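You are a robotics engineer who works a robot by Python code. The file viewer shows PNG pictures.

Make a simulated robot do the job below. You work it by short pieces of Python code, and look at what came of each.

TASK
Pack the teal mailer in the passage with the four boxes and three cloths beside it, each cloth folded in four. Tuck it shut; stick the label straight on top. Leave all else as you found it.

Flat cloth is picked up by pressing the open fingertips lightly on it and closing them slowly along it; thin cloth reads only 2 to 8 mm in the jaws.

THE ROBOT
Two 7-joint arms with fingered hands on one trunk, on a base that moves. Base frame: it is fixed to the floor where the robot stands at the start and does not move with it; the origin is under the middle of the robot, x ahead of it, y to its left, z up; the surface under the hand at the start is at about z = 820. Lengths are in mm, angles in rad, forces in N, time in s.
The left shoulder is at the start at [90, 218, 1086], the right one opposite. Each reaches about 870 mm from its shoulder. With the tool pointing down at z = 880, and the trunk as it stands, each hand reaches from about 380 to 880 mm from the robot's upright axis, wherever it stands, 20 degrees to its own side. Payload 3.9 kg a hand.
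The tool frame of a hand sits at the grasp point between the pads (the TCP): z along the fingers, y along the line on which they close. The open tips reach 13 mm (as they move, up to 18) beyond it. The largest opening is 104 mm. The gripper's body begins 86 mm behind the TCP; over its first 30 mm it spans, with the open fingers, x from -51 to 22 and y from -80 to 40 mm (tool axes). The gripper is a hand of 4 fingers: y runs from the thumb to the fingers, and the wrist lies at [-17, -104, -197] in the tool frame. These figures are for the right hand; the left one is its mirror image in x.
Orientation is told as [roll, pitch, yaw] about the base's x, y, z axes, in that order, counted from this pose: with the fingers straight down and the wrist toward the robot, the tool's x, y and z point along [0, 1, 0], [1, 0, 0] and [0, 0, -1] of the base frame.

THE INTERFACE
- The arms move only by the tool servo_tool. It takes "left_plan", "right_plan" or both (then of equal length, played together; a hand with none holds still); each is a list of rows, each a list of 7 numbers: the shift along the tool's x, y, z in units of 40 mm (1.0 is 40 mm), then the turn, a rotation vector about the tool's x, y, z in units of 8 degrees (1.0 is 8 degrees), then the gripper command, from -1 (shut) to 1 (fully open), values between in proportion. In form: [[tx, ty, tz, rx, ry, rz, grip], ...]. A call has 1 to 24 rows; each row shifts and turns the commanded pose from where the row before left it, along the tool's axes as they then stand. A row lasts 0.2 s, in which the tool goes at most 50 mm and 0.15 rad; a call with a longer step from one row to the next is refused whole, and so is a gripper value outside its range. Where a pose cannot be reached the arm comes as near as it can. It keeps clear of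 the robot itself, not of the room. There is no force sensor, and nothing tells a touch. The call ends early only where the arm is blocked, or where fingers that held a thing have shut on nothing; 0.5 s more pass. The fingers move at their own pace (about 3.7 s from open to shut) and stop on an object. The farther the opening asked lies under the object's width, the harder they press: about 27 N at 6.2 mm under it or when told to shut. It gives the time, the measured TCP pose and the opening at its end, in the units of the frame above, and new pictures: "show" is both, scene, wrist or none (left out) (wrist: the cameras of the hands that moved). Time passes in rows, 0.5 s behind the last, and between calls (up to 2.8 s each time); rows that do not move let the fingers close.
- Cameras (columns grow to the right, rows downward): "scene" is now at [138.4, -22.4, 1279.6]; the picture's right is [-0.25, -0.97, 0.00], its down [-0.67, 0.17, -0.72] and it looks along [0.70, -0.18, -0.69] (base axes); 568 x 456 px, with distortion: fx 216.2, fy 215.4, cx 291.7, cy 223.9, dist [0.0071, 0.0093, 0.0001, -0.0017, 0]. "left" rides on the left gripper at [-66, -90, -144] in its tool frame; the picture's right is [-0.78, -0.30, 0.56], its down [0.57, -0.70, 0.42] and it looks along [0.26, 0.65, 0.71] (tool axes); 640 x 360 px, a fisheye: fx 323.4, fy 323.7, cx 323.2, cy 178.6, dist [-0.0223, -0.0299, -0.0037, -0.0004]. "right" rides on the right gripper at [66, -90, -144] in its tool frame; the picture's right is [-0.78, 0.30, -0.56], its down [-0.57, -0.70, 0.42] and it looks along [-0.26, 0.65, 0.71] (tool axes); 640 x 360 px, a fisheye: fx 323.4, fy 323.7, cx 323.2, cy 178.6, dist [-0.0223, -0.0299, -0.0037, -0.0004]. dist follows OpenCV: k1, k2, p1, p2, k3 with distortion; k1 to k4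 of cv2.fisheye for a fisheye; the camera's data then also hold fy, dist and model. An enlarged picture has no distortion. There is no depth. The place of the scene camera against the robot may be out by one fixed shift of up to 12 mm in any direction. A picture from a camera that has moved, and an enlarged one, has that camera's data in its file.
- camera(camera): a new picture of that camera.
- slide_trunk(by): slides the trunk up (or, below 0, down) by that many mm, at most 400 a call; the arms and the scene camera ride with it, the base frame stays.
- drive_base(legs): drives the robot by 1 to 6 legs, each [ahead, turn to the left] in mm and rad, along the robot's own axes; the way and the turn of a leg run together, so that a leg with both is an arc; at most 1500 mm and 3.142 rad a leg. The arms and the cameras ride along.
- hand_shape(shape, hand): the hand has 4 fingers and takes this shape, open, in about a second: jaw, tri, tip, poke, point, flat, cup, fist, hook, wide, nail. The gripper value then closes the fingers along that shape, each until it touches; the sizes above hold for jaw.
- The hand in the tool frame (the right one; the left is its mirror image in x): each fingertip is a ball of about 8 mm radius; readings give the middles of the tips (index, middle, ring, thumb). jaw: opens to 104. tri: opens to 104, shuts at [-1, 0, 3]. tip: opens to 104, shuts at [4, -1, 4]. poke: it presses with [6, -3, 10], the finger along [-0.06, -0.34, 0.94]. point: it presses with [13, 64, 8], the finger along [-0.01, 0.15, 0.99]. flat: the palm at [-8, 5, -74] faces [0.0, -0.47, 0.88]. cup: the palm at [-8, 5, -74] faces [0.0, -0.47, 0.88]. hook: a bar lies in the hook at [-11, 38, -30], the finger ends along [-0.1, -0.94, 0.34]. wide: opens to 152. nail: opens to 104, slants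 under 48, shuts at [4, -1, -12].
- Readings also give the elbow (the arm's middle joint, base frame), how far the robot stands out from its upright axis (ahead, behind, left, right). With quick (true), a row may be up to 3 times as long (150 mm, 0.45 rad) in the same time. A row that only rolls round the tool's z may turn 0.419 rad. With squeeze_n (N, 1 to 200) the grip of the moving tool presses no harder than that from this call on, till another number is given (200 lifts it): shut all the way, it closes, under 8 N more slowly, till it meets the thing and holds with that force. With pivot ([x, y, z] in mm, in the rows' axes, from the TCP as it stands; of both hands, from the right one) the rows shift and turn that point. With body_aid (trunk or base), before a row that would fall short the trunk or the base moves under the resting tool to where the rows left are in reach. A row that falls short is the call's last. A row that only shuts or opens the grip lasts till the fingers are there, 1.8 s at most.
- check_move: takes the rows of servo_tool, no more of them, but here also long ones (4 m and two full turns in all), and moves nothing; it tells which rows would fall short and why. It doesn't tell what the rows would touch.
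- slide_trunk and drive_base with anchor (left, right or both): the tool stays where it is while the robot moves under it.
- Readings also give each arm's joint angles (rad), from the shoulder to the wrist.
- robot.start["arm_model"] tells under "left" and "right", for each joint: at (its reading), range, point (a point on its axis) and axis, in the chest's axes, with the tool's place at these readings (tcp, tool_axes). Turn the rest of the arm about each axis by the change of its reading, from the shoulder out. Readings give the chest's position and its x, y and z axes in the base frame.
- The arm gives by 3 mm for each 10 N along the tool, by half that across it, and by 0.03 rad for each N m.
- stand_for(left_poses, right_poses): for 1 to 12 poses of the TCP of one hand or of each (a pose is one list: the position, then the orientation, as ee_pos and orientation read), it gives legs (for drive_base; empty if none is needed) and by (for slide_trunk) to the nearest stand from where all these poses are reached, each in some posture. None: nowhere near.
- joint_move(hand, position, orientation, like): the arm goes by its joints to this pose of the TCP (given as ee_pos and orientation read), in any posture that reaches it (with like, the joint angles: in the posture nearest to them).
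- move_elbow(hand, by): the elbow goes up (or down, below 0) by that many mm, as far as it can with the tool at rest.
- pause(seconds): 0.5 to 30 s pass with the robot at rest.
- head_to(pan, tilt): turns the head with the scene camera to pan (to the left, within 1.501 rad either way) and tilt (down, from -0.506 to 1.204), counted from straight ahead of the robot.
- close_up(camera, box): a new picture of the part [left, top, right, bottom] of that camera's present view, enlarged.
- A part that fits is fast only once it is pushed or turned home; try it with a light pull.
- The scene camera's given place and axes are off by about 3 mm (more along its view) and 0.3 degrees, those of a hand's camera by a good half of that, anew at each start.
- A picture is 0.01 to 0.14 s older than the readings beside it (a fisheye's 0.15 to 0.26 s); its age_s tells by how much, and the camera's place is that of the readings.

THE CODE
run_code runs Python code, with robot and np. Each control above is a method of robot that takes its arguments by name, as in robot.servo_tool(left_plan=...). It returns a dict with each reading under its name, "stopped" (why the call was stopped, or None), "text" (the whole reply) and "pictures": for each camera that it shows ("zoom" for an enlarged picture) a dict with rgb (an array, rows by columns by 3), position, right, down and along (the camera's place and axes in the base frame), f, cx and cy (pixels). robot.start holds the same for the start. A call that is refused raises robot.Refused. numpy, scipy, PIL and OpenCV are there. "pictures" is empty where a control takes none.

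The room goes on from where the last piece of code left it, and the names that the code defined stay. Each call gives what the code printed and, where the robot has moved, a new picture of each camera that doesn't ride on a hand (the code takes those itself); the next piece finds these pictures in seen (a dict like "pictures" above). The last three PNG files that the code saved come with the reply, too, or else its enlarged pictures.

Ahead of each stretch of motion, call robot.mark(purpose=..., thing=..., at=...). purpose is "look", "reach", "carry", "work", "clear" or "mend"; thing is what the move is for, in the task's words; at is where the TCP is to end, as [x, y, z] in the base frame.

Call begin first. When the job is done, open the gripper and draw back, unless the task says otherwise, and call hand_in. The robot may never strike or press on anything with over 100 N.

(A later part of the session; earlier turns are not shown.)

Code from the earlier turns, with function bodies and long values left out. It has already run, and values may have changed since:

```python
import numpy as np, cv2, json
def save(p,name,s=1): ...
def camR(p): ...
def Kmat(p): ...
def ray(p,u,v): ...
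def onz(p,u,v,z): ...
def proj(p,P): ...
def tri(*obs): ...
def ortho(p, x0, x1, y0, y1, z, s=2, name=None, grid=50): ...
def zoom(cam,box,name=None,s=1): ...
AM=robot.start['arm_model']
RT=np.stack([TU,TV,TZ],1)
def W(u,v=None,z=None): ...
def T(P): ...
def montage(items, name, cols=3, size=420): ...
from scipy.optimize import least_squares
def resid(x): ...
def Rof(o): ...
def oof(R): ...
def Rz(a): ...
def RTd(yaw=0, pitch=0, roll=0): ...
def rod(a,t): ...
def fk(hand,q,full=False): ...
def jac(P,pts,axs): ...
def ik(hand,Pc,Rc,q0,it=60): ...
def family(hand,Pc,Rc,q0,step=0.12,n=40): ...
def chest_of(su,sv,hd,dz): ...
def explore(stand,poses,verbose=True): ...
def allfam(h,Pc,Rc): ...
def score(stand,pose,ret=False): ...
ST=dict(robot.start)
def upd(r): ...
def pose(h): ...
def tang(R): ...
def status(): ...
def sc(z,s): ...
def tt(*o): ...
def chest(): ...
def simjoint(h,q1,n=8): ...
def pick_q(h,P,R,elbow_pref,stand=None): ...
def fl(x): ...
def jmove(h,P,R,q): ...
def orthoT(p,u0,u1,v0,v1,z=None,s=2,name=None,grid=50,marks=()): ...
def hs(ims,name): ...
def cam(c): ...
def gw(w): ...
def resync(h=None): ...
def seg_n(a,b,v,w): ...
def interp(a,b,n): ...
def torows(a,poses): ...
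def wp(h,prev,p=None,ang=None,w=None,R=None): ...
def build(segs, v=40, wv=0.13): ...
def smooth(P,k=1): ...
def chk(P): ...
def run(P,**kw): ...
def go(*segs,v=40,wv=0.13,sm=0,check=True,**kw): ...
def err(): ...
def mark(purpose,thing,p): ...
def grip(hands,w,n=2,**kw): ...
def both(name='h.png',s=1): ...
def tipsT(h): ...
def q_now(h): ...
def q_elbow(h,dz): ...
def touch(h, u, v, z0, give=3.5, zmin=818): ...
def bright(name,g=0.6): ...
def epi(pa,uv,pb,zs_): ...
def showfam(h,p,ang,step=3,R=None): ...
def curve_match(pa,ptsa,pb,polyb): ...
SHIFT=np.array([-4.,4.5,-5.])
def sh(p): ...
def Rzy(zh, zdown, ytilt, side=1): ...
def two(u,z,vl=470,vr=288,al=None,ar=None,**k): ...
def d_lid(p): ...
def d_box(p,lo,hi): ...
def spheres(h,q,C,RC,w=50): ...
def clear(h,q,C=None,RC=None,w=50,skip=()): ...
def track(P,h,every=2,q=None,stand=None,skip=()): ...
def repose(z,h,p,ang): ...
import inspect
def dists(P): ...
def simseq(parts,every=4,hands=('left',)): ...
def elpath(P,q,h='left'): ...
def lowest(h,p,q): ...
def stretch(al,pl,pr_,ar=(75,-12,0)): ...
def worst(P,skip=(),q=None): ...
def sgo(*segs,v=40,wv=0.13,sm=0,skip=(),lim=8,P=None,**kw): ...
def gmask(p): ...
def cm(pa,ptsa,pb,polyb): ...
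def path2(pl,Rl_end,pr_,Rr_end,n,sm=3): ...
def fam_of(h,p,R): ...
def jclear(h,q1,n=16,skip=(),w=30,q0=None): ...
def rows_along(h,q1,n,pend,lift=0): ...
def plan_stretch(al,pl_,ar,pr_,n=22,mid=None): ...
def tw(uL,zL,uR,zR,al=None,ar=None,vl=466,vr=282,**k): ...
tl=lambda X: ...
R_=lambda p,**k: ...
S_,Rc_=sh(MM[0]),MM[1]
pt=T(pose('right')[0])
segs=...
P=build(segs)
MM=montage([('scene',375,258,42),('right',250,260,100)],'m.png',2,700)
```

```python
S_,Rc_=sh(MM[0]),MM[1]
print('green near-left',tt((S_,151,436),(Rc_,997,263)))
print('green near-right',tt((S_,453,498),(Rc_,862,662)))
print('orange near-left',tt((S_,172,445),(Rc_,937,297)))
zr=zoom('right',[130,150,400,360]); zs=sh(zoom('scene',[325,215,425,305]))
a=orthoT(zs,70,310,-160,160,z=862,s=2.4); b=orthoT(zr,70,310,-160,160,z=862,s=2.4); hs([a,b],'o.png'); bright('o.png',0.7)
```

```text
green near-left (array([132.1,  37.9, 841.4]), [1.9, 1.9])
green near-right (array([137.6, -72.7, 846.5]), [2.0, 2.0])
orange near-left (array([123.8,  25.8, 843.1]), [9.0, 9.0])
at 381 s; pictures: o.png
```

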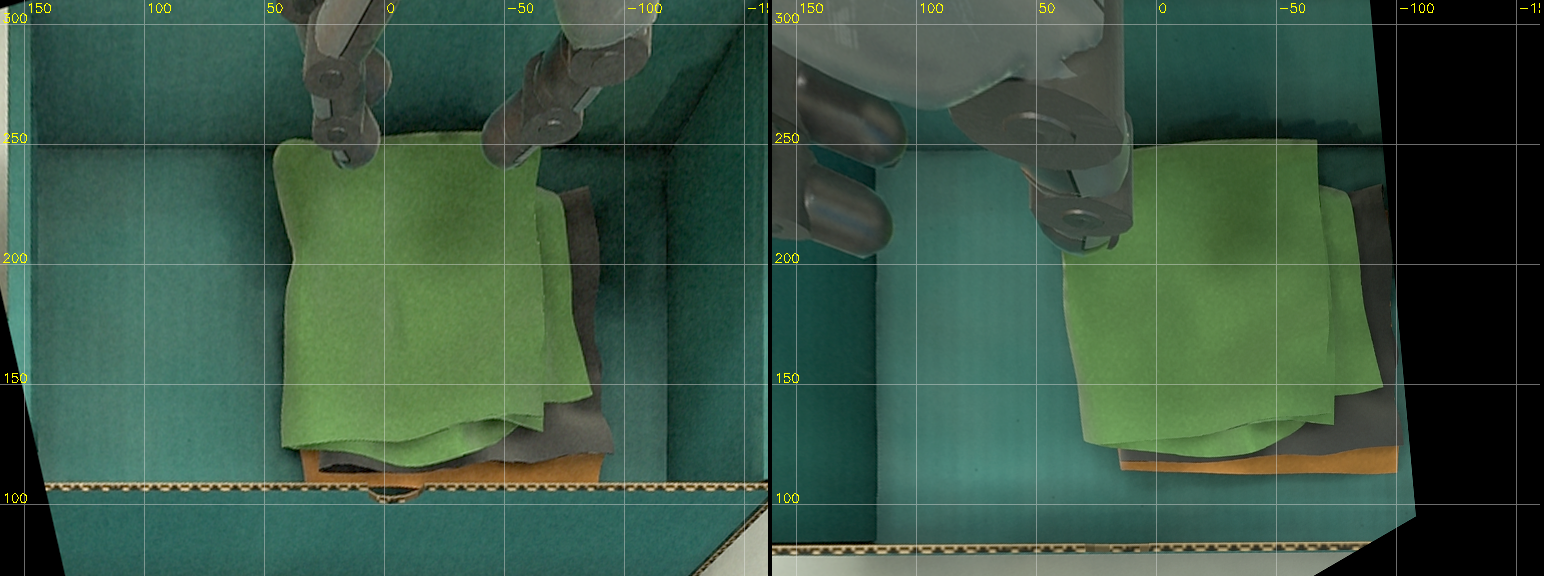

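```python
def ev(stand,h,p,ang,w=50,skip=(),R=None,all_=False):
    C,RC=chest_of(*stand); lo,hi=np.array(AM[h]['range']).T; out=[]
    for q in allfam(h,RC.T@(W(*p)-C),RC.T@(RTd(*ang) if R is None else R))[::2]:
        e=fk(h,q,True)[2][3]
        if np.hypot(e[0]*1.15,e[1])<250 or e[2]>120: continue
        m=np.min(np.minimum(q-lo,hi-q)); c=clear(h,q,C,RC,w,skip)
        out.append((min(m*100,c[0]*2,50),round(m,2),c,T(C+RC@e).round(0).astype(int).tolist(),q))
    if all_: return out
    return max(out,key=lambda o:(o[0],o[1])) if out else None
PS=[('blue-70','right',(348,-507,834),(-70,0,0),90),('blue20','right',(348,-507,834),(20,0,-15),72),('red','right',(429,-289,842),(100,0,0),52),
('white1','right',(448,-118,846),(9,0,45),74),('whiteP','right',(195,75,852),(90,0,0),66),('blueP','right',(205,-25,868),(0,0,0),64),
('yel','left',(402,166,834),(-95,0,0),104),('yelP','left',(150,-25,868),(-90,0,0),96)]
import time as _t; t0=_t.time()
for st_ in [(-215,-20,0,130),(-215,-20,0,230),(-190,-20,0,180),(-215,-70,0,180)]:
    print(st_)
    for nm,h,p,ang,w in PS:
        o=ev(st_,h,p,ang,w); print('  ',nm,None if o is None else o[1:4])
print(_t.time()-t0)
```

```text
(-215, -20, 0, 130)
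   blue-70 (np.float64(0.79), (17, 'finger', 'wallR'), [6, -498, 1209])
   blue20 (np.float64(0.84), (33, 'barrel', 'wallR'), [-94, -412, 970])
   red (np.float64(0.61), (76, 'palm', 'table'), [133, -357, 1155])
   white1 (np.float64(0.35), (22, 'fore', 'lid'), [108, -407, 1172])
   whiteP (np.float64(0.54), (1, 'finger', 'mailerL'), [-8, -283, 945])
   blueP (np.float64(0.36), (14, 'finger', 'mailerB'), [-99, -283, 917])
   yel (np.float64(0.82), (47, 'cam', 'lid'), [115, 349, 1151])
   yelP (np.float64(0.25), (35, 'finger', 'mailerF'), [120, 331, 1303])
(-215, -20, 0, 230)
   blue-70 (np.float64(0.88), (17, 'finger', 'wallR'), [10, -481, 1221])
   blue20 (np.float64(1.08), (25, 'fore', 'wallR'), [-40, -510, 1241])
   red None
   white1 (np.float64(0.49), (22, 'fore', 'lid'), [96, -370, 1177])
   whiteP (np.float64(0.73), (1, 'finger', 'mailerL'), [7, -315, 1061])
   blueP (np.float64(0.59), (14, 'finger', 'mailerB'), [-141, -283, 1013])
   yel (np.float64(0.65), (28, 'fore', 'lid'), [125, 300, 1207])
   yelP (np.float64(0.46), (35, 'finger', 'mailerF'), [-147, 227, 1011])
(-190, -20, 0, 180)
   blue-70 (np.float64(0.82), (17, 'finger', 'wallR'), [7, -505, 1208])
   blue20 (np.float64(0.85), (33, 'barrel', 'wallR'), [-98, -410, 1014])
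   red (np.float64(0.66), (76, 'palm', 'table'), [136, -378, 1167])
   white1 (np.float64(0.51), (22, 'fore', 'lid'), [117, -413, 1181])
   whiteP (np.float64(0.56), (1, 'finger', 'mailerL'), [-12, -292, 984])
   blueP (np.float64(0.43), (14, 'finger', 'mailerB'), [-138, -269, 962])
   yel (np.float64(0.88), (26, 'fore', 'lid'), [111, 365, 1152])
   yelP (np.float64(0.3), (35, 'finger', 'mailerF'), [151, 343, 1293])
(-215, -70, 0, 180)
   blue-70 (np.float64(0.56), (17, 'finger', 'wallR'), [-28, -520, 1109])
   blue20 (np.float64(0.84), (33, 'barrel', 'wallR'), [-105, -442, 1004])
   red (np.float64(0.56), (76, 'palm', 'table'), [128, -367, 1146])
   white1 (np.float64(0.55), (18, 'fore', 'lid'), [119, -421, 1178])
   whiteP (np.float64(0.72), (1, 'finger', 'mailerL'), [64, -349, 1049])
   blueP (np.float64(0.45), (14, 'finger', 'mailerB'), [-81, -320, 968])
   yel (np.float64(0.61), (47, 'cam', 'lid'), [115, 286, 1177])
   yelP (np.float64(0.58), (28, 'barrel', 'lid'), [-32, 358, 1076])
3.7094497680664062
at 381 s; pictures: none, as the robot has not moved
```

```python
PS=[('blue-70','right',(348,-507,834),(-70,0,0),90),('blue20','right',(348,-507,834),(20,0,-15),72),('red','right',(429,-289,842),(100,0,0),52),('red-15','right',(429,-289,842),(100,0,-15),52),
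('white1','right',(448,-118,846),(9,0,45),74),('white1b','right',(448,-122,846),(9,0,55),74),('whiteRG','right',(400,-330,850),(20,0,0),74),('whiteP','right',(195,72,852),(90,0,0),66),('blueP','right',(205,-25,868),(0,0,0),64),
('yel','left',(402,166,834),(-95,0,0),104),('yelP','left',(150,-25,868),(-90,0,0),96)]
for st_ in [(-200,108,0,130),(-180,110,0,130),(-190,100,-8,130),(-190,120,8,130)]:
    print(st_)
    for nm,h,p,ang,w in PS:
        o=ev(st_,h,p,ang,w); print('  ',nm,None if o is None else o[1:4])
```

```text
(-200, 108, 0, 130)
   blue-70 (np.float64(1.03), (17, 'finger', 'wallR'), [-16, -386, 1189])
   blue20 (np.float64(1.16), (33, 'barrel', 'wallR'), [-83, -370, 1069])
   red None
   red-15 (np.float64(0.65), (70, 'cam', 'disp'), [88, -310, 1140])
   white1 (np.float64(0.28), (14, 'fore', 'lid'), [73, -329, 1156])
   white1b (np.float64(0.68), (24, 'palm', 'table'), [42, -315, 1069])
   whiteRG (np.float64(0.96), (40, 'thumb', 'disp'), [-44, -357, 1063])
   whiteP (np.float64(0.43), (4, 'barrel', 'lid'), [117, -287, 1260])
   blueP (np.float64(0.12), (14, 'finger', 'mailerB'), [-185, -175, 922])
   yel (np.float64(0.93), (38, 'fore', 'lid'), [134, 446, 1112])
   yelP (np.float64(0.44), (35, 'finger', 'mailerF'), [-15, 349, 933])
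(-180, 110, 0, 130)
   blue-70 (np.float64(0.98), (17, 'finger', 'wallR'), [-18, -391, 1185])
   blue20 (np.float64(1.1), (33, 'barrel', 'wallR'), [-81, -362, 1053])
   red None
   red-15 (np.float64(0.69), (70, 'cam', 'disp'), [83, -330, 1140])
   white1 (np.float64(0.43), (13, 'fore', 'lid'), [70, -343, 1148])
   white1b (np.float64(0.8), (24, 'palm', 'table'), [37, -320, 1053])
   whiteRG (np.float64(0.89), (40, 'thumb', 'disp'), [-43, -350, 1045])
   whiteP (np.float64(0.37), (4, 'barrel', 'lid'), [134, -286, 1268])
   blueP (np.float64(0.08), (14, 'finger', 'mailerB'), [-198, -148, 925])
   yel (np.float64(1.04), (47, 'cam', 'lid'), [161, 455, 1141])
   yelP (np.float64(0.42), (29, 'upper', 'table'), [-47, 314, 917])
(-190, 100, -8, 130)
   blue-70 (np.float64(0.96), (17, 'finger', 'wallR'), [-25, -397, 1172])
   blue20 (np.float64(1.16), (33, 'barrel', 'wallR'), [-89, -392, 1088])
   red None
   red-15 (np.float64(0.62), (70, 'cam', 'disp'), [95, -299, 1150])
   white1 (np.float64(0.27), (13, 'fore', 'lid'), [72, -328, 1154])
   white1b (np.float64(0.7), (24, 'palm', 'table'), [42, -313, 1069])
   whiteRG (np.float64(1.0), (40, 'thumb', 'disp'), [-44, -370, 1071])
   whiteP (np.float64(0.42), (4, 'finger', 'mailerL'), [111, -283, 1263])
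   blueP (np.float64(0.19), (14, 'finger', 'mailerB'), [-172, -199, 919])
   yel (np.float64(1.05), (47, 'cam', 'lid'), [162, 459, 1134])
   yelP (np.float64(0.33), (35, 'finger', 'mailerF'), [210, 344, 1288])
(-190, 120, 8, 130)
   blue-70 (np.float64(0.99), (17, 'finger', 'wallR'), [-16, -372, 1185])
   blue20 (np.float64(1.0), (34, 'barrel', 'wallR'), [-62, -326, 1032])
   red (np.float64(0.41), (41, 'fore', 'lid'), [164, -244, 1152])
   red-15 (np.float64(0.74), (71, 'cam', 'disp'), [110, -310, 1180])
   white1 (np.float64(0.26), (16, 'fore', 'lid'), [78, -330, 1163])
   white1b (np.float64(0.81), (24, 'palm', 'table'), [35, -307, 1049])
   whiteRG (np.float64(0.88), (40, 'thumb', 'disp'), [-41, -328, 1040])
   whiteP (np.float64(0.36), (4, 'finger', 'mailerL'), [133, -285, 1268])
   blueP None
   yel (np.float64(0.87), (38, 'fore', 'lid'), [134, 434, 1134])
   yelP (np.float64(0.53), (35, 'finger', 'mailerF'), [19, 381, 963])
at 381 s; pictures: none, as the robot has not moved
```

```python
def base_now():
    C,RC=chest(); x,y,hd=ST['robot x, y, heading']; b=T(np.array([x,y,0.])); return b[0],b[1],np.degrees(np.arctan2((RT.T@RC)[1,0],(RT.T@RC)[0,0]))
print(base_now(),T(chest()[0]))
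def drive_poses(b,legs,n=8):
    su,sv,hd=b; hd=np.radians(hd); out=[]
    for L,t in legs:
        for i in range(n):
            d=L/n; dt=t/n; ch=d*np.sinc(dt/2/np.pi); su+=ch*np.cos(hd+dt/2); sv+=ch*np.sin(hd+dt/2); hd+=dt; out.append((su,sv,np.degrees(hd)))
    return out
def sim_drive(legs,qs,dz=None,skip=()):
    dz=T(chest()[0])[2]-1070.9 if dz is None else dz
    for b in drive_poses(base_now(),legs)[1::2]:
        C,RC=chest_of(*b,dz); print(np.round(b,0),[(h[0],T(C+RC@fk(h,q,True)[0]).round(0).astype(int).tolist(),clear(h,q,C,RC,60,skip)) for h,q in qs.items()])
b0=base_now()
def res(x): 
    e=drive_poses(b0,[(-120,x[0]),(x[1],x[2])])[-1]; return [e[0]+197,e[1]+20,e[2]*5]
x=least_squares(res,[-1.2,280,0.9]).x; legs=[(-120,x[0]),(x[1],x[2])]; print(legs)
def from_final(p,ang,fin=(-197,-20,0)):
    a=np.radians(b0[2]-fin[2]); d=Rz(a)@np.array([p[0]-fin[0],p[1]-fin[1],0]); return (b0[0]+d[0],b0[1]+d[1],p[2]),(ang[0]+np.degrees(a),ang[1],ang[2])
pL,aL=from_final((175,250,1000),(-30,-5,0)); pR,aR=from_final((170,-300,1010),(70,-5,0)); print(np.round(pL),aL,np.round(pR),aR)
P=build([dict(left=dict(p=pL,ang=aL,w=60),right=dict(p=pR,ang=aR,w=54))]); qL=track(P,'left',2); qR=track(P,'right',2)
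sim_drive(legs,{'left':qL,'right':qR})
```

```text
(np.float64(-315.67562393734363), np.float64(91.20197613960347), np.float64(16.75211460390735)) [-313.56094306   95.10686088 1296.2       ]
[(-120, np.float64(-1.6052597523077574)), (np.float64(288.5357799661055), np.float64(1.3128801957981484))]
[ -37.  457. 1000.] (np.float64(-13.247885396092649), -5, 0) [ 116.  -71. 1010.] (np.float64(86.75211460390736), -5, 0)
l 0  tcp [ 21 478 957] wr [-129  505 1120] el [-479  488 1117] m 0.11 j 4 q4 2.4 (38, 'barrel', 'wallL')
l 2 FAIL tcp [ -37  457 1000] wr [-145  503 1175] el [-436  587 1350] m 0.03 j 4 q4 2.5 (-47, 'upper', 'wallL')
worst (-47, 'upper', 'wallL', 2)
r 0  tcp [ 145  -17 1003] wr [ 147 -128 1197] el [ -64 -356 1364] m 0.11 j 4 q4 2.4 (77, 'barrel', 'lid')
r 2  tcp [ 116  -71 1010] wr [ 126 -193 1197] el [ -93 -344 1424] m 0.16 j 4 q4 2.3 (84, 'thumb', 'mailerF')
worst (77, 'barrel', 'lid', 0)
[-345.   88.   -6.] [('l', [59, 311, 990], (-49, 'upper', 'wallL')), ('r', [-14, -233, 1010], (119, 'finger', 'disp'))]
[-374.   98.  -29.] [('l', [85, 145, 990], (13, 'upper', 'wallL')), ('r', [-195, -327, 1010], (129, 'barrel', 'wallR'))]
[-396.  117.  -52.] [('l', [45, -19, 990], (71, 'finger', 'mailerF')), ('r', [-397, -344, 1010], (154, 'barrel', 'wallR'))]
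[-410.  144.  -75.] [('l', [-56, -154, 990], (142, 'thumb', 'mailerF')), ('r', [-591, -280, 1010], (270, 'barrel', 'wallR'))]
[-380.   78.  -56.] [('l', [50, -89, 990], (71, 'finger', 'mailerF')), ('r', [-415, -382, 1010], (126, 'barrel', 'wallR'))]
[-331.   26.  -38.] [('l', [130, 6, 990], (65, 'thumb', 'mailerF')), ('r', [-216, -421, 1010], (50, 'barrel', 'wallR'))]
[-268.   -8.  -19.] [('l', [175, 121, 990], (42, 'finger', 'lid')), ('r', [-15, -394, 1010], (46, 'upper', 'wallR'))]
[-197.  -20.   -0.] [('l', [181, 246, 990], (46, 'finger', 'lid')), ('r', [167, -303, 1010], (36, 'upper', 'wallR'))]
at 381 s; pictures: none, as the robot has not moved
```

```python
def res(x): 
    e=drive_poses(b0,[(-140,0),(0,x[0]),(x[1],x[2])])[-1]; return [e[0]+197,e[1]+15,e[2]*5]
x=least_squares(res,[-0.8,280,0.5]).x; legs=[(-140,0),(0,x[0]),(x[1],x[2])]; print(legs)
fin=(-197,-15,0)
for (pl_,al_) in [((195,190,985),(-60,0,0)),((200,200,975),(-70,0,-10)),((205,200,975),(-50,-10,-15))]:
    pL,aL=from_final(pl_,al_,fin); pR,aR=from_final((180,-280,1000),(85,0,-8),fin); print(np.round(pL),aL,np.round(pR),aR)
    P=build([dict(left=dict(p=pL,ang=aL,w=60),right=dict(p=pR,ang=aR,w=54))]); qL=track(P,'left',3)
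qR=track(P,'right',3)
sim_drive(legs,{'left':qL,'right':qR})
```

```text
[(-140, 0), (0, np.float64(-0.8021434723834576)), (np.float64(264.0211951847141), np.float64(0.5097639158738486))]
[  1. 400. 985.] (np.float64(-43.24788539609265), 0, 0) [ 122.  -54. 1000.] (np.float64(101.75211460390736), 0, -8)
l 0  tcp [ 43 475 942] wr [-113  506 1099] el [-462  490 1106] m 0.19 j 4 q4 2.3 (37, 'barrel', 'wallL')
l 3  tcp [ 22 438 964] wr [ -94  503 1143] el [-440  559 1173] m 0.09 j 4 q4 2.4 (-19, 'upper', 'wallL')
l 6  tcp [  1 400 985] wr [ -64  484 1182] el [-397  594 1216] m 0.03 j 4 q4 2.5 (-54, 'upper', 'wallL')
worst (-54, 'upper', 'wallL', 6)
[  3. 412. 975.] (np.float64(-53.24788539609265), 0, -10) [ 122.  -54. 1000.] (np.float64(101.75211460390736), 0, -8)
l 0  tcp [ 44 478 940] wr [-111  514 1097] el [-460  498 1111] m 0.21 j 4 q4 2.3 (29, 'barrel', 'wallL')
l 3  tcp [ 26 450 955] wr [ -81  532 1132] el [-425  577 1196] m 0.17 j 4 q4 2.3 (-37, 'upper', 'wallL')
l 6  tcp [  8 421 970] wr [ -36  531 1159] el [-377  601 1220] m 0.22 j 4 q4 2.3 (-61, 'upper', 'wallL')
l 7  tcp [  3 412 975] wr [ -19  525 1166] el [-360  604 1216] m 0.24 j 4 q4 2.3 (-64, 'upper', 'wallL')
worst (-64, 'upper', 'wallL', 7)
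[  7. 413. 975.] (np.float64(-33.24788539609265), -10, -15) [ 122.  -54. 1000.] (np.float64(101.75211460390736), 0, -8)
l 0  tcp [ 43 475 942] wr [-113  514 1096] el [-463  495 1111] m 0.2 j 4 q4 2.3 (29, 'barrel', 'wallL')
l 3  tcp [ 22 438 962] wr [ -93  537 1126] el [-436  573 1198] m 0.16 j 4 q4 2.4 (-33, 'upper', 'wallL')
l 5  tcp [  7 413 975] wr [ -69  543 1140] el [-411  589 1215] m 0.2 j 4 q4 2.3 (-49, 'upper', 'wallL')
worst (-49, 'upper', 'wallL', 5)
r 0  tcp [ 154   -1 1000] wr [ 154 -107 1196] el [ -51 -355 1339] m 0.12 j 4 q4 2.4 (69, 'barrel', 'lid')
r 3  tcp [ 134  -33 1000] wr [ 141 -138 1197] el [ -70 -355 1377] m 0.11 j 4 q4 2.4 (81, 'finger', 'mailerF')
r 5  tcp [ 122  -54 1000] wr [ 132 -158 1197] el [ -81 -351 1400] m 0.11 j 4 q4 2.4 (77, 'finger', 'mailerF')
worst (69, 'barrel', 'lid', 0)
[-349.   81.   17.] [('l', [-28, 399, 975], (-35, 'upper', 'wallL')), ('r', [86, -68, 1000], (75, 'thumb', 'mailerF'))]
[-383.   71.   17.] [('l', [-62, 389, 975], (-25, 'upper', 'wallL')), ('r', [53, -78, 1000], (79, 'thumb', 'mailerF'))]
[-416.   61.   17.] [('l', [-95, 379, 975], (-15, 'upper', 'wallL')), ('r', [19, -88, 1000], (92, 'finger', 'mailerF'))]
[-450.   51.   17.] [('l', [-129, 369, 975], (-5, 'upper', 'wallL')), ('r', [-14, -98, 1000], (111, 'finger', 'mailerF'))]
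[-450.   51.    5.] [('l', [-72, 298, 975], (-14, 'upper', 'wallL')), ('r', [-53, -182, 1000], (107, 'upper', 'wallR'))]
[-450.   51.   -6.] [('l', [-30, 218, 975], (-4, 'upper', 'wallL')), ('r', [-107, -256, 1000], (89, 'upper', 'wallR'))]
[-450.   51.  -18.] [('l', [-5, 131, 975], (27, 'upper', 'wallL')), ('r', [-175, -318, 1000], (91, 'upper', 'wallR'))]
[-450.   51.  -29.] [('l', [2, 41, 975], (68, 'finger', 'mailerF')), ('r', [-254, -366, 1000], (100, 'barrel', 'wallR'))]
[-390.   22.  -22.] [('l', [59, 70, 975], (51, 'finger', 'mailerF')), ('r', [-143, -366, 1000], (69, 'upper', 'wallR'))]
[-328.    2.  -15.] [('l', [112, 106, 975], (44, 'thumb', 'mailerL')), ('r', [-33, -352, 1000], (40, 'upper', 'wallR'))]
[-263.  -11.   -7.] [('l', [160, 149, 975], (51, 'thumb', 'mailerL')), ('r', [74, -324, 1000], (27, 'upper', 'wallR'))]
[-197.  -15.    0.] [('l', [202, 197, 975], (12, 'finger', 'lid')), ('r', [177, -283, 1000], (31, 'upper', 'wallR'))]
at 381 s; pictures: none, as the robot has not moved
```

```python
def sim_anchor(legs,hands=('left','right'),n=10,every=3,q=None):
    dz=T(chest()[0])[2]-1070.9; qs={h:q_now(h) for h in ('left','right')} if q is None else dict(q); C0,RC0=chest()
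    tg={h:(C0+RC0@fk(h,qs[h],True)[0],RC0@fk(h,qs[h],True)[1]) for h in qs}; lo,hi=np.array(AM['left']['range']).T
    B=drive_poses(base_now(),legs,n)
    for i,b in enumerate(B):
        C,RC=chest_of(*b,dz); s=[]
        for h in qs:
            ok=True
            if h in hands: qs[h],ok=ik(h,RC.T@(tg[h][0]-C),RC.T@tg[h][1],qs[h],30)
            s.append((h[0],'' if ok else 'FAIL',T(C+RC@fk(h,qs[h],True)[2][3]).round(0).astype(int).tolist(),qs[h][3].round(2).item(),clear(h,qs[h],C,RC,40)))
        if i%every==every-1 or i==len(B)-1: print(np.round(b,0),s)
    return qs
sim_anchor(legs)
```

```text
[-356.   79.   17.] [('l', '', [-463, 462, 1072], 2.16, (39, 'barrel', 'wallL')), ('r', '', [-59, -355, 1287], 2.22, (64, 'barrel', 'lid'))]
[-396.   67.   17.] [('l', '', [-463, 462, 1065], 2.05, (39, 'barrel', 'wallL')), ('r', '', [-75, -348, 1263], 2.07, (64, 'barrel', 'lid'))]
[-436.   55.   17.] [('l', '', [-463, 459, 1063], 1.92, (39, 'barrel', 'wallL')), ('r', '', [-92, -336, 1246], 1.9, (65, 'barrel', 'lid'))]
[-450.   51.    8.] [('l', '', [-464, 464, 1077], 1.96, (39, 'barrel', 'wallL')), ('r', '', [-111, -320, 1218], 1.68, (65, 'barrel', 'lid'))]
[-450.   51.   -6.] [('l', '', [-463, 463, 1109], 2.06, (39, 'barrel', 'wallL')), ('r', '', [-135, -288, 1212], 1.39, (67, 'barrel', 'lid'))]
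[-450.   51.  -20.] [('l', '', [-456, 451, 1154], 2.1, (39, 'barrel', 'wallL')), ('r', '', [-165, -230, 1228], 0.95, (69, 'barrel', 'lid'))]
[-426.   39.  -26.] [('l', '', [-441, 430, 1196], 2.11, (39, 'barrel', 'wallL')), ('r', 'FAIL', [-167, -112, 1267], 0.08, (59, 'palm', 'lid'))]
[-353.    9.  -18.] [('l', '', [-431, 389, 1194], 2.18, (39, 'barrel', 'wallL')), ('r', 'FAIL', [-74, -105, 1257], 0.06, (-29, 'barrel', 'lid'))]
[-276.   -9.   -9.] [('l', '', [-414, 348, 1191], 2.23, (41, 'barrel', 'wallL')), ('r', 'FAIL', [17, -83, 1245], 0.06, (-34, 'fore', 'lid'))]
[-197.  -15.    0.] [('l', '', [-390, 307, 1187], 2.27, (43, 'barrel', 'wallL')), ('r', 'FAIL', [103, -49, 1231], 0.06, (-41, 'fore', 'lid'))]
at 381 s; pictures: none, as the robot has not moved
```

```python
pR,aR=from_final((185,-290,1005),(85,0,-8),fin); print(np.round(pR),aR)
fam,E=fam_of('right',pR,RTd(*aR)); q0=q_now('right'); print(q0.round(2))
lo,hi=np.array(AM['right']['range']).T
for i in range(0,len(fam),3): print(i,E[i].round(0),fam[i].round(2),np.minimum(fam[i]-lo,hi-fam[i]).min().round(2))
print([ (o[1],o[2],o[3],o[4].round(2).tolist()) for o in ev((-197,-15,0,225),'right',(429,-289,842),(100,0,-12),52,all_=True)][::2])
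```

```text
[ 129.  -62. 1005.] (np.float64(101.75211460390736), 0, -8)
[ 0.44  1.68 -0.77  2.38  1.62 -0.62 -0.35]
0 [ -92. -359. 1384.] [-1.11  1.88  0.77  2.29  2.22 -0.66 -1.28] 0.04
3 [ -97. -365. 1371.] [-0.79  1.83  0.47  2.31  2.17 -0.69 -1.24] 0.2
6 [-113. -379. 1326.] [-0.55  1.66  0.27  2.34  2.   -0.82 -1.14] 0.17
9 [-135. -381. 1250.] [-0.43  1.38  0.21  2.36  1.79 -1.05 -1.05] 0.15
12 [-154. -358. 1168.] [-0.35  1.08  0.21  2.37  1.61 -1.31 -1.02] 0.14
15 [-165. -309. 1096.] [-0.26  0.78  0.23  2.38  1.44 -1.58 -1.03] 0.14
18 [-166. -239. 1043.] [-0.18  0.48  0.27  2.38  1.27 -1.85 -1.08] 0.14
21 [ -93. -360. 1382.] [ 2.01  2.01 -2.43  2.39  2.08 -0.67 -1.27] 0.13
24 [ -89. -358. 1389.] [ 1.7   1.99 -2.11  2.4   2.13 -0.65 -1.28] 0.12
27 [ -87. -356. 1392.] [ 1.39  1.98 -1.79  2.4   2.17 -0.64 -1.3 ] 0.11
30 [ -85. -355. 1395.] [ 1.08  1.98 -1.46  2.4   2.22 -0.63 -1.31] 0.11
33 [ -84. -353. 1398.] [ 0.77  1.98 -1.14  2.39  2.26 -0.62 -1.32] 0.12
36 [ -83. -351. 1402.] [ 0.46  1.98 -0.82  2.38  2.31 -0.61 -1.34] 0.13
39 [ -81. -347. 1407.] [ 0.15  2.   -0.5   2.36  2.36 -0.6  -1.36] 0.16
42 [ -76. -339. 1418.] [-0.16  2.04 -0.19  2.33  2.45 -0.57 -1.42] 0.19
45 [ -63. -317. 1444.] [-0.37  2.17  0.    2.28  2.67 -0.53 -1.59] 0.19
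48 [ -82. -357. 1383.] [ 1.76  1.95 -2.42  2.11 -0.72  0.65  1.31] 0.14
51 [ -81. -357. 1384.] [ 1.44  1.95 -2.1   2.12 -0.7   0.65  1.31] 0.39
54 [ -81. -357. 1385.] [ 1.13  1.95 -1.78  2.13 -0.67  0.65  1.3 ] 0.38
57 [ -81. -357. 1385.] [ 0.82  1.95 -1.46  2.14 -0.64  0.64  1.3 ] 0.38
60 [ -81. -356. 1386.] [ 0.5   1.95 -1.14  2.13 -0.61  0.64  1.29] 0.38
63 [ -81. -355. 1388.] [ 0.19  1.95 -0.82  2.12 -0.58  0.64  1.28] 0.39
66 [ -80. -353. 1391.] [-0.13  1.97 -0.51  2.11 -0.54  0.63  1.26] 0.41
69 [ -73. -341. 1411.] [-0.38  2.06 -0.3   2.12 -0.38  0.58  1.13] 0.4
72 [ -60. -314. 1445.] [-0.45  2.22 -0.3   2.17 -0.06  0.53  0.88] 0.34
75 [ -47. -283. 1472.] [-0.48  2.37 -0.32  2.23  0.26  0.51  0.61] 0.2
[(np.float64(0.11), (74, 'palm', 'table'), [143, -366, 1245], [1.21, 0.78, -1.78, 0.77, 2.75, -1.0, -2.11]), (np.float64(0.5), (74, 'palm', 'table'), [123, -387, 1221], [1.05, 0.83, -1.39, 0.86, 2.36, -1.04, -1.96]), (np.float64(0.87), (74, 'palm', 'table'), [103, -393, 1185], [0.87, 0.79, -0.99, 0.91, 1.99, -1.14, -1.85]), (np.float64(0.72), (74, 'palm', 'table'), [88, -378, 1146], [0.73, 0.67, -0.59, 0.93, 1.62, -1.29, -1.81]), (np.float64(0.55), (74, 'palm', 'table'), [83, -343, 1116], [0.66, 0.49, -0.21, 0.91, 1.24, -1.46, -1.84]), (np.float64(0.42), (65, 'fore', 'lid'), [92, -300, 1105], [0.69, 0.29, 0.17, 0.86, 0.86, -1.59, -1.94]), (np.float64(0.35), (40, 'fore', 'lid'), [109, -262, 1116], [0.79, 0.14, 0.55, 0.78, 0.47, -1.66, -2.07]), (np.float64(0.35), (19, 'fore', 'lid'), [129, -240, 1140], [0.93, 0.06, 0.95, 0.69, 0.08, -1.66, -2.21]), (np.float64(0.4), (19, 'fore', 'lid'), [146, -234, 1167], [1.07, 0.06, 1.35, 0.6, -0.3, -1.6, -2.33]), (np.float64(0.48), (34, 'fore', 'lid'), [158, -239, 1192], [1.19, 0.1, 1.77, 0.52, -0.69, -1.52, -2.4]), (np.float64(0.38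), (54, 'fore', 'lid'), [165, -250, 1210], [1.28, 0.17, 2.18, 0.47, -1.09, -1.44, -2.45]), (np.float64(0.06), (74, 'palm', 'table'), [146, -363, 1248], [1.29, 0.73, -2.5, 0.78, 0.44, 1.0, 0.53]), (np.float64(0.45), (74, 'palm', 'table'), [129, -379, 1223], [1.15, 0.79, -2.12, 0.68, 0.04, 1.03, 0.68]), (np.float64(0.56), (74, 'palm', 'table'), [116, -382, 1197], [1.01, 0.78, -1.72, 0.59, -0.36, 1.09, 0.79]), (np.float64(0.48), (74, 'palm', 'table'), [108, -377, 1174], [0.9, 0.74, -1.31, 0.51, -0.75, 1.17, 0.86]), (np.float64(0.43), (74, 'palm', 'table'), [103, -367, 1157], [0.81, 0.67, -0.89, 0.46, -1.15, 1.26, 0.9]), (np.float64(0.41), (74, 'palm', 'table'), [100, -356, 1144], [0.76, 0.58, -0.47, 0.44, -1.56, 1.34, 0.91]), (np.float64(0.42), (74, 'palm', 'table'), [98, -343, 1133], [0.73, 0.49, -0.05, 0.45, -1.97, 1.43, 0.9]), (np.float64(0.46), (74, 'palm', 'table'), [97, -326, 1122], [0.72, 0.38, 0.36, 0.5, -2.38, 1.51, 0.87])]
at 381 s; pictures: none, as the robot has not moved
```

```python
qR=fam[12]; print(jclear('right',qR)); simjoint('right',qR,4)
sim_anchor(legs,hands=('left',),q={'left':q_now('left'),'right':qR});
```

```text
(64, 'barrel', 'lid', np.float64(0.0))
right tcp [159.  12. 999.] wrist [ 159.  -93. 1195.] elbow [ -43. -353. 1323.] z [-0. -0. -1.]
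right tcp [142.  28. 998.] wrist [ 155.  -77. 1194.] elbow [ -46. -355. 1278.] z [ 0.02  0.   -1.  ]
right tcp [ 135.   23. 1002.] wrist [ 153.  -84. 1197.] elbow [ -67. -358. 1234.] z [ 0.06  0.03 -1.  ]
right tcp [ 134.   -6. 1006.] wrist [ 150. -114. 1200.] elbow [-104. -359. 1196.] z [ 0.1   0.04 -0.99]
right tcp [ 129.  -62. 1005.] wrist [ 140. -166. 1202.] elbow [-154. -358. 1168.] z [ 0.14  0.03 -0.99]
[-356.   79.   17.] [('l', '', [-463, 462, 1072], 2.16, (39, 'barrel', 'wallL')), ('r', '', [-196, -374, 1169], 2.37, (80, 'thumb', 'mailerF'))]
[-396.   67.   17.] [('l', '', [-463, 462, 1065], 2.05, (39, 'barrel', 'wallL')), ('r', '', [-237, -386, 1169], 2.37, (87, 'thumb', 'mailerF'))]
[-436.   55.   17.] [('l', '', [-463, 459, 1063], 1.92, (39, 'barrel', 'wallL')), ('r', '', [-277, -398, 1169], 2.37, (101, 'finger', 'mailerF'))]
[-450.   51.    8.] [('l', '', [-464, 464, 1077], 1.96, (39, 'barrel', 'wallL')), ('r', '', [-365, -422, 1169], 2.37, (118, 'upper', 'wallR'))]
[-450.   51.   -6.] [('l', '', [-463, 463, 1109], 2.06, (39, 'barrel', 'wallL')), ('r', '', [-480, -429, 1169], 2.37, (111, 'upper', 'wallR'))]
[-450.   51.  -20.] [('l', '', [-456, 451, 1154], 2.1, (39, 'barrel', 'wallL')), ('r', '', [-593, -408, 1169], 2.37, (115, 'barrel', 'wallR'))]
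[-426.   39.  -26.] [('l', '', [-441, 430, 1196], 2.11, (39, 'barrel', 'wallL')), ('r', '', [-619, -402, 1169], 2.37, (82, 'barrel', 'wallR'))]
[-353.    9.  -18.] [('l', '', [-431, 389, 1194], 2.18, (39, 'barrel', 'wallL')), ('r', '', [-476, -455, 1169], 2.37, (83, 'barrel', 'wallR'))]
[-276.   -9.   -9.] [('l', '', [-414, 348, 1191], 2.23, (41, 'barrel', 'wallL')), ('r', '', [-327, -487, 1169], 2.37, (53, 'upper', 'wallR'))]
[-197.  -15.    0.] [('l', '', [-390, 307, 1187], 2.27, (43, 'barrel', 'wallL')), ('r', '', [-175, -495, 1169], 2.37, (45, 'upper', 'wallR'))]
at 381 s; pictures: none, as the robot has not moved
```

```python
mark('reach','red box',(429,-289,842))
jmove('right',W(*pR),RTd(*aR),qR); resync('right'); status()
r=upd(robot.drive_base(legs=[[float(a),float(b)] for a,b in legs],anchor='left')); print(r['stopped'],r['text'][:300]); resync(); status()
```

```text
t 382.8 stopped None
left T [ 48.4 489.9 934.8] ypr [ -0.1 -20.    0.5] grip 30.0 jaw elbow [-464.  459. 1084.] q [-0.48  0.66 -0.15  2.28  0.39 -0.63  0.15]
right T [ 129.   -61.9 1005. ] ypr [101.6   0.   -8. ] grip 31.7 tri elbow [-155. -359. 1170.] q [-0.35  1.08  0.21  2.37  1.61 -1.3  -1.02]
base [-316.   91.] 16.9 chest z 1296.1 out [520.0, 240.0, 470.0, 560.0]
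None time: 398.8
left_ee_pos: [607.2, 362.2, 935.0]
left_orientation: [0.011, -0.351, -0.126]
left_grip_width: 30.0
left_shape: jaw
left_fingertips: [[-9.5, 21.6, 3.9], [11.5, 22.9, 4.2], [31.4, 23.0, -0.1], [-0.2, -23.4, 2.8]]
left_joint angles: [-1.157, 0.489, 0.6, 2.288, 1.597, -0.524, -0.812]
left_el
t 398.8 stopped None
left T [ 48.8 491.6 935. ] ypr [  0.2 -20.1   0.6] grip 30.0 jaw elbow [-391.  315. 1199.] q [-1.16  0.49  0.6   2.29  1.6  -0.52 -0.81]
right T [ 190.4 -284.8 1004.7] ypr [85.4  0.  -7.8] grip 31.7 tri elbow [-165. -490. 1169.] q [-0.34  1.08  0.21  2.37  1.61 -1.31 -1.02]
base [-189.   -8.] 0.7 chest z 1295.5 out [420.0, 260.0, 560.0, 560.0]
at 399 s; pictures: scene
```

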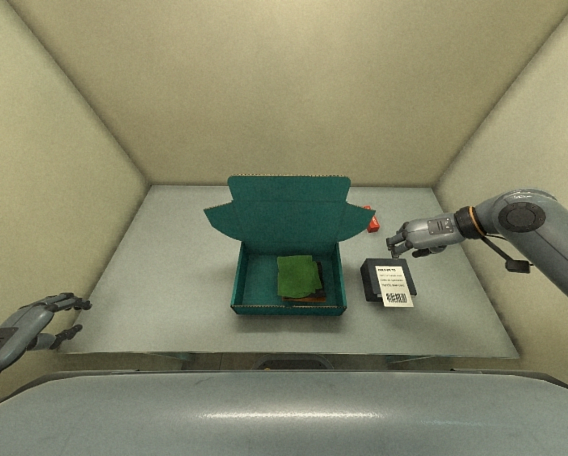

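```python
z=zoom('scene',[195,160,435,330]); save(z,'z.png',2); zS=sh(z)
a=orthoT(zS,60,320,-400,180,z=911,s=2.2,name='o.png')
both('h.png')
```

```text
at 399 s; pictures: z.png, o.png, h.png
```

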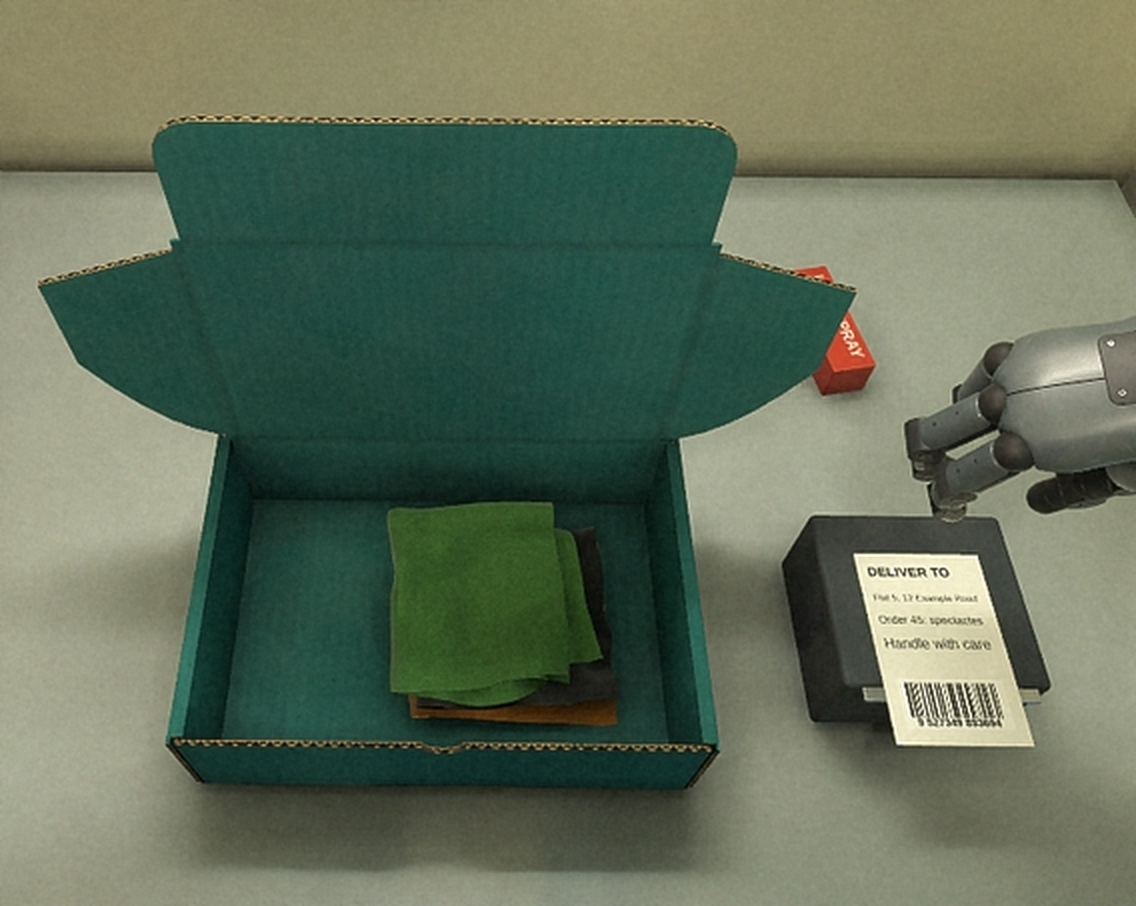

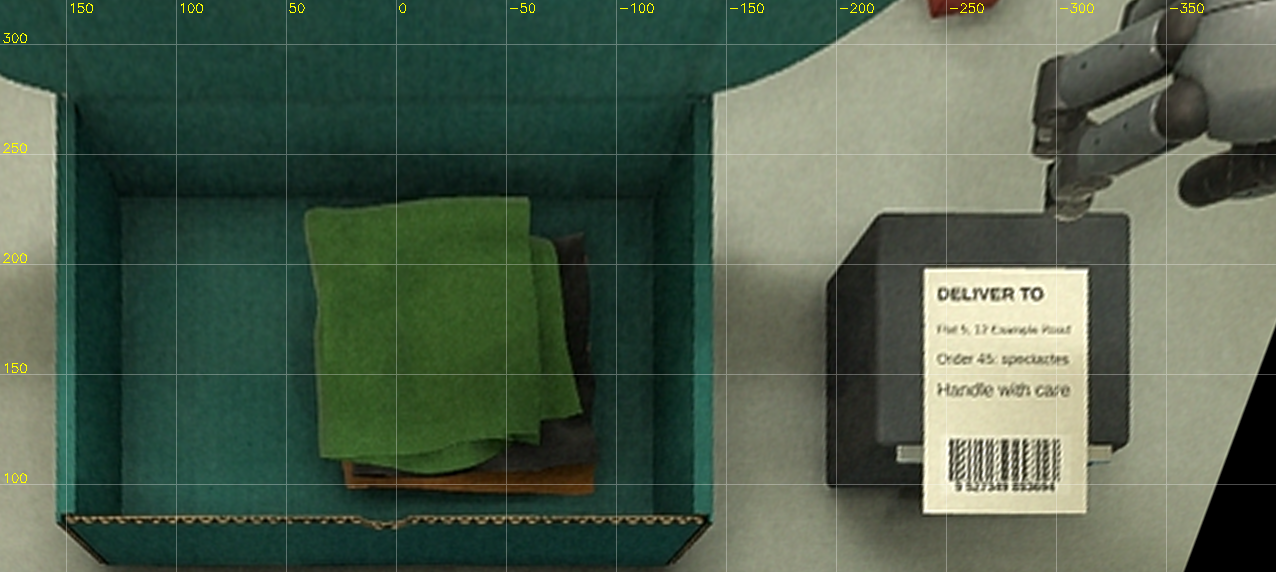

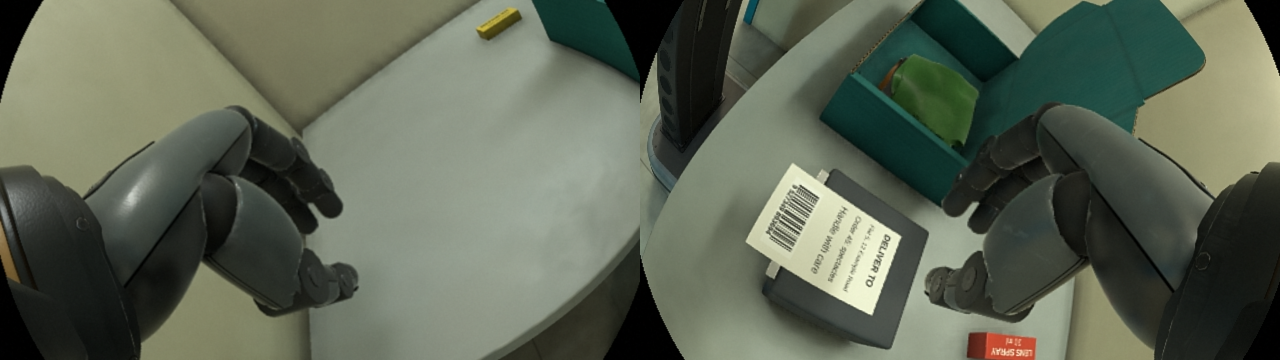

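```python
MS=montage([('scene',345,310,12),('scene',234,310,12),('scene',398,286,26)],'ms.png',3,560)
MR=montage([('right',200,95,35),('right',285,25,25),('right',185,240,85)],'mr.png',3,560); bright('mr.png',0.8)
```

```text
at 399 s; pictures: ms.png, mr.png
```

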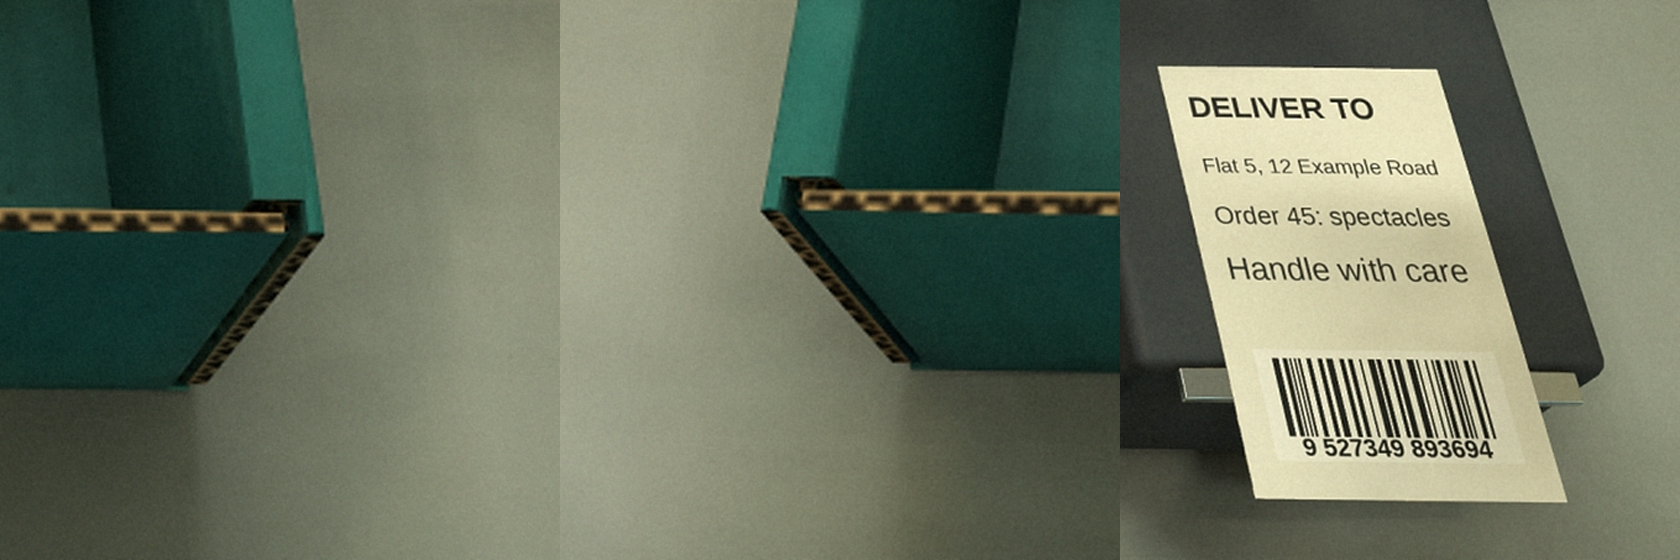

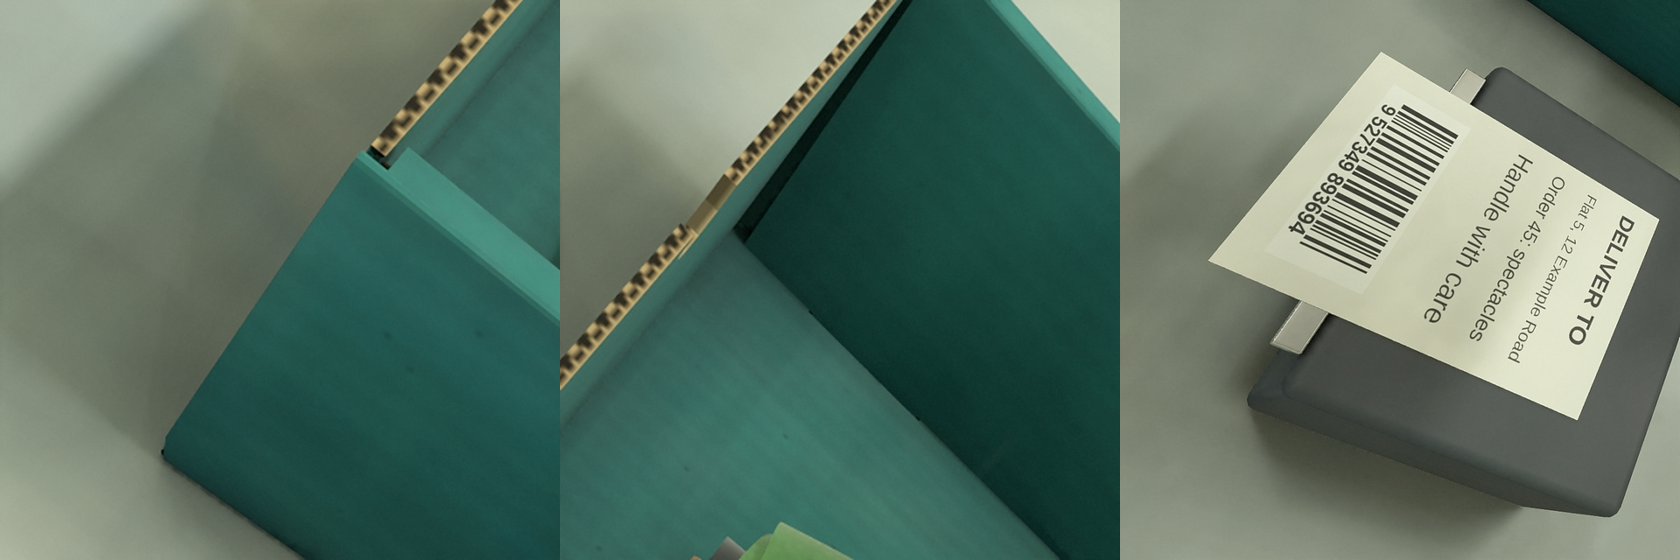

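```python
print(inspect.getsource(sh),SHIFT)
obs=[('mFRtop',(0,323,234),(0,359,152)),('mFRbot',(0,188,389),(0,161,453)),('wall end',(0,249,202),(0,407,147)),
('L_NL',(2,1255,498),(2,1382,52)),('L_NR',(2,1567,502),(2,1208,261)),('L_FL',(2,1158,66),(2,1660,220)),('L_FR',(2,1437,69),(2,1578,420)),('bar R',(2,1582,401),(2,1271,343)),('bar L',(2,1183,399),(2,1468,68))]
def shx(p,d): q=dict(p); q['position']=np.array(p['position'])+d; return q
for nm,a,b in obs: print(nm,tt((sh(MS[a[0]]),*a[1:]),(MR[b[0]],*b[1:])),tt((MS[a[0]],*a[1:]),(MR[b[0]],*b[1:])))
print('FL top',T(onz(sh(MS[1]),762,208,911)).round(1),'FL bot',T(onz(sh(MS[1]),912,369,820)).round(1),'FR bot',T(onz(sh(MS[0]),188,389,820)).round(1),T(onz(MR[0],161,453,820)).round(1))
```

```text
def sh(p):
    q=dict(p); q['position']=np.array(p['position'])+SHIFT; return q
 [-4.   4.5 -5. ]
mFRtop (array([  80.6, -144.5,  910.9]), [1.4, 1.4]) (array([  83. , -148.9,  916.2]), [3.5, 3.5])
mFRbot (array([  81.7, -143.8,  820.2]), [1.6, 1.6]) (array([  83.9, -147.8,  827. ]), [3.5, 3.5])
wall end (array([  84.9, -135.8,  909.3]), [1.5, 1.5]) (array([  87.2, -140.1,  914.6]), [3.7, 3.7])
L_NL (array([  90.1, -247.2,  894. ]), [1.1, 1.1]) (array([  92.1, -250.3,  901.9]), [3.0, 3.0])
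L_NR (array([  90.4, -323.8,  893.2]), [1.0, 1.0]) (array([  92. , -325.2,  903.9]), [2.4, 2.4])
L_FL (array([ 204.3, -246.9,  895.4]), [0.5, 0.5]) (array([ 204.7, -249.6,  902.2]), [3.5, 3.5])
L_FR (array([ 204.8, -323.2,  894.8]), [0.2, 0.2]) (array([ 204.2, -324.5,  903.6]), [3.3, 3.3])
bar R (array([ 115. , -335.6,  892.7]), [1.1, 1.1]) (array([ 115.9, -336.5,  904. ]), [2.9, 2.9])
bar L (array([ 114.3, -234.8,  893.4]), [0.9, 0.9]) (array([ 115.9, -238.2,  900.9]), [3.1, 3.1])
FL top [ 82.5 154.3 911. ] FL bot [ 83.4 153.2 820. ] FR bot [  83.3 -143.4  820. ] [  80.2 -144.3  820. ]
at 399 s; pictures: none, as the robot has not moved
```

```python
ME=montage([('scene',520,355,14),('scene',430,187,14),('scene',152,186,14),('scene',372,220,16),('scene',290,354,14),('scene',130,353,14)],'m.png',3,480)
```

```text
at 399 s; pictures: m.png
```

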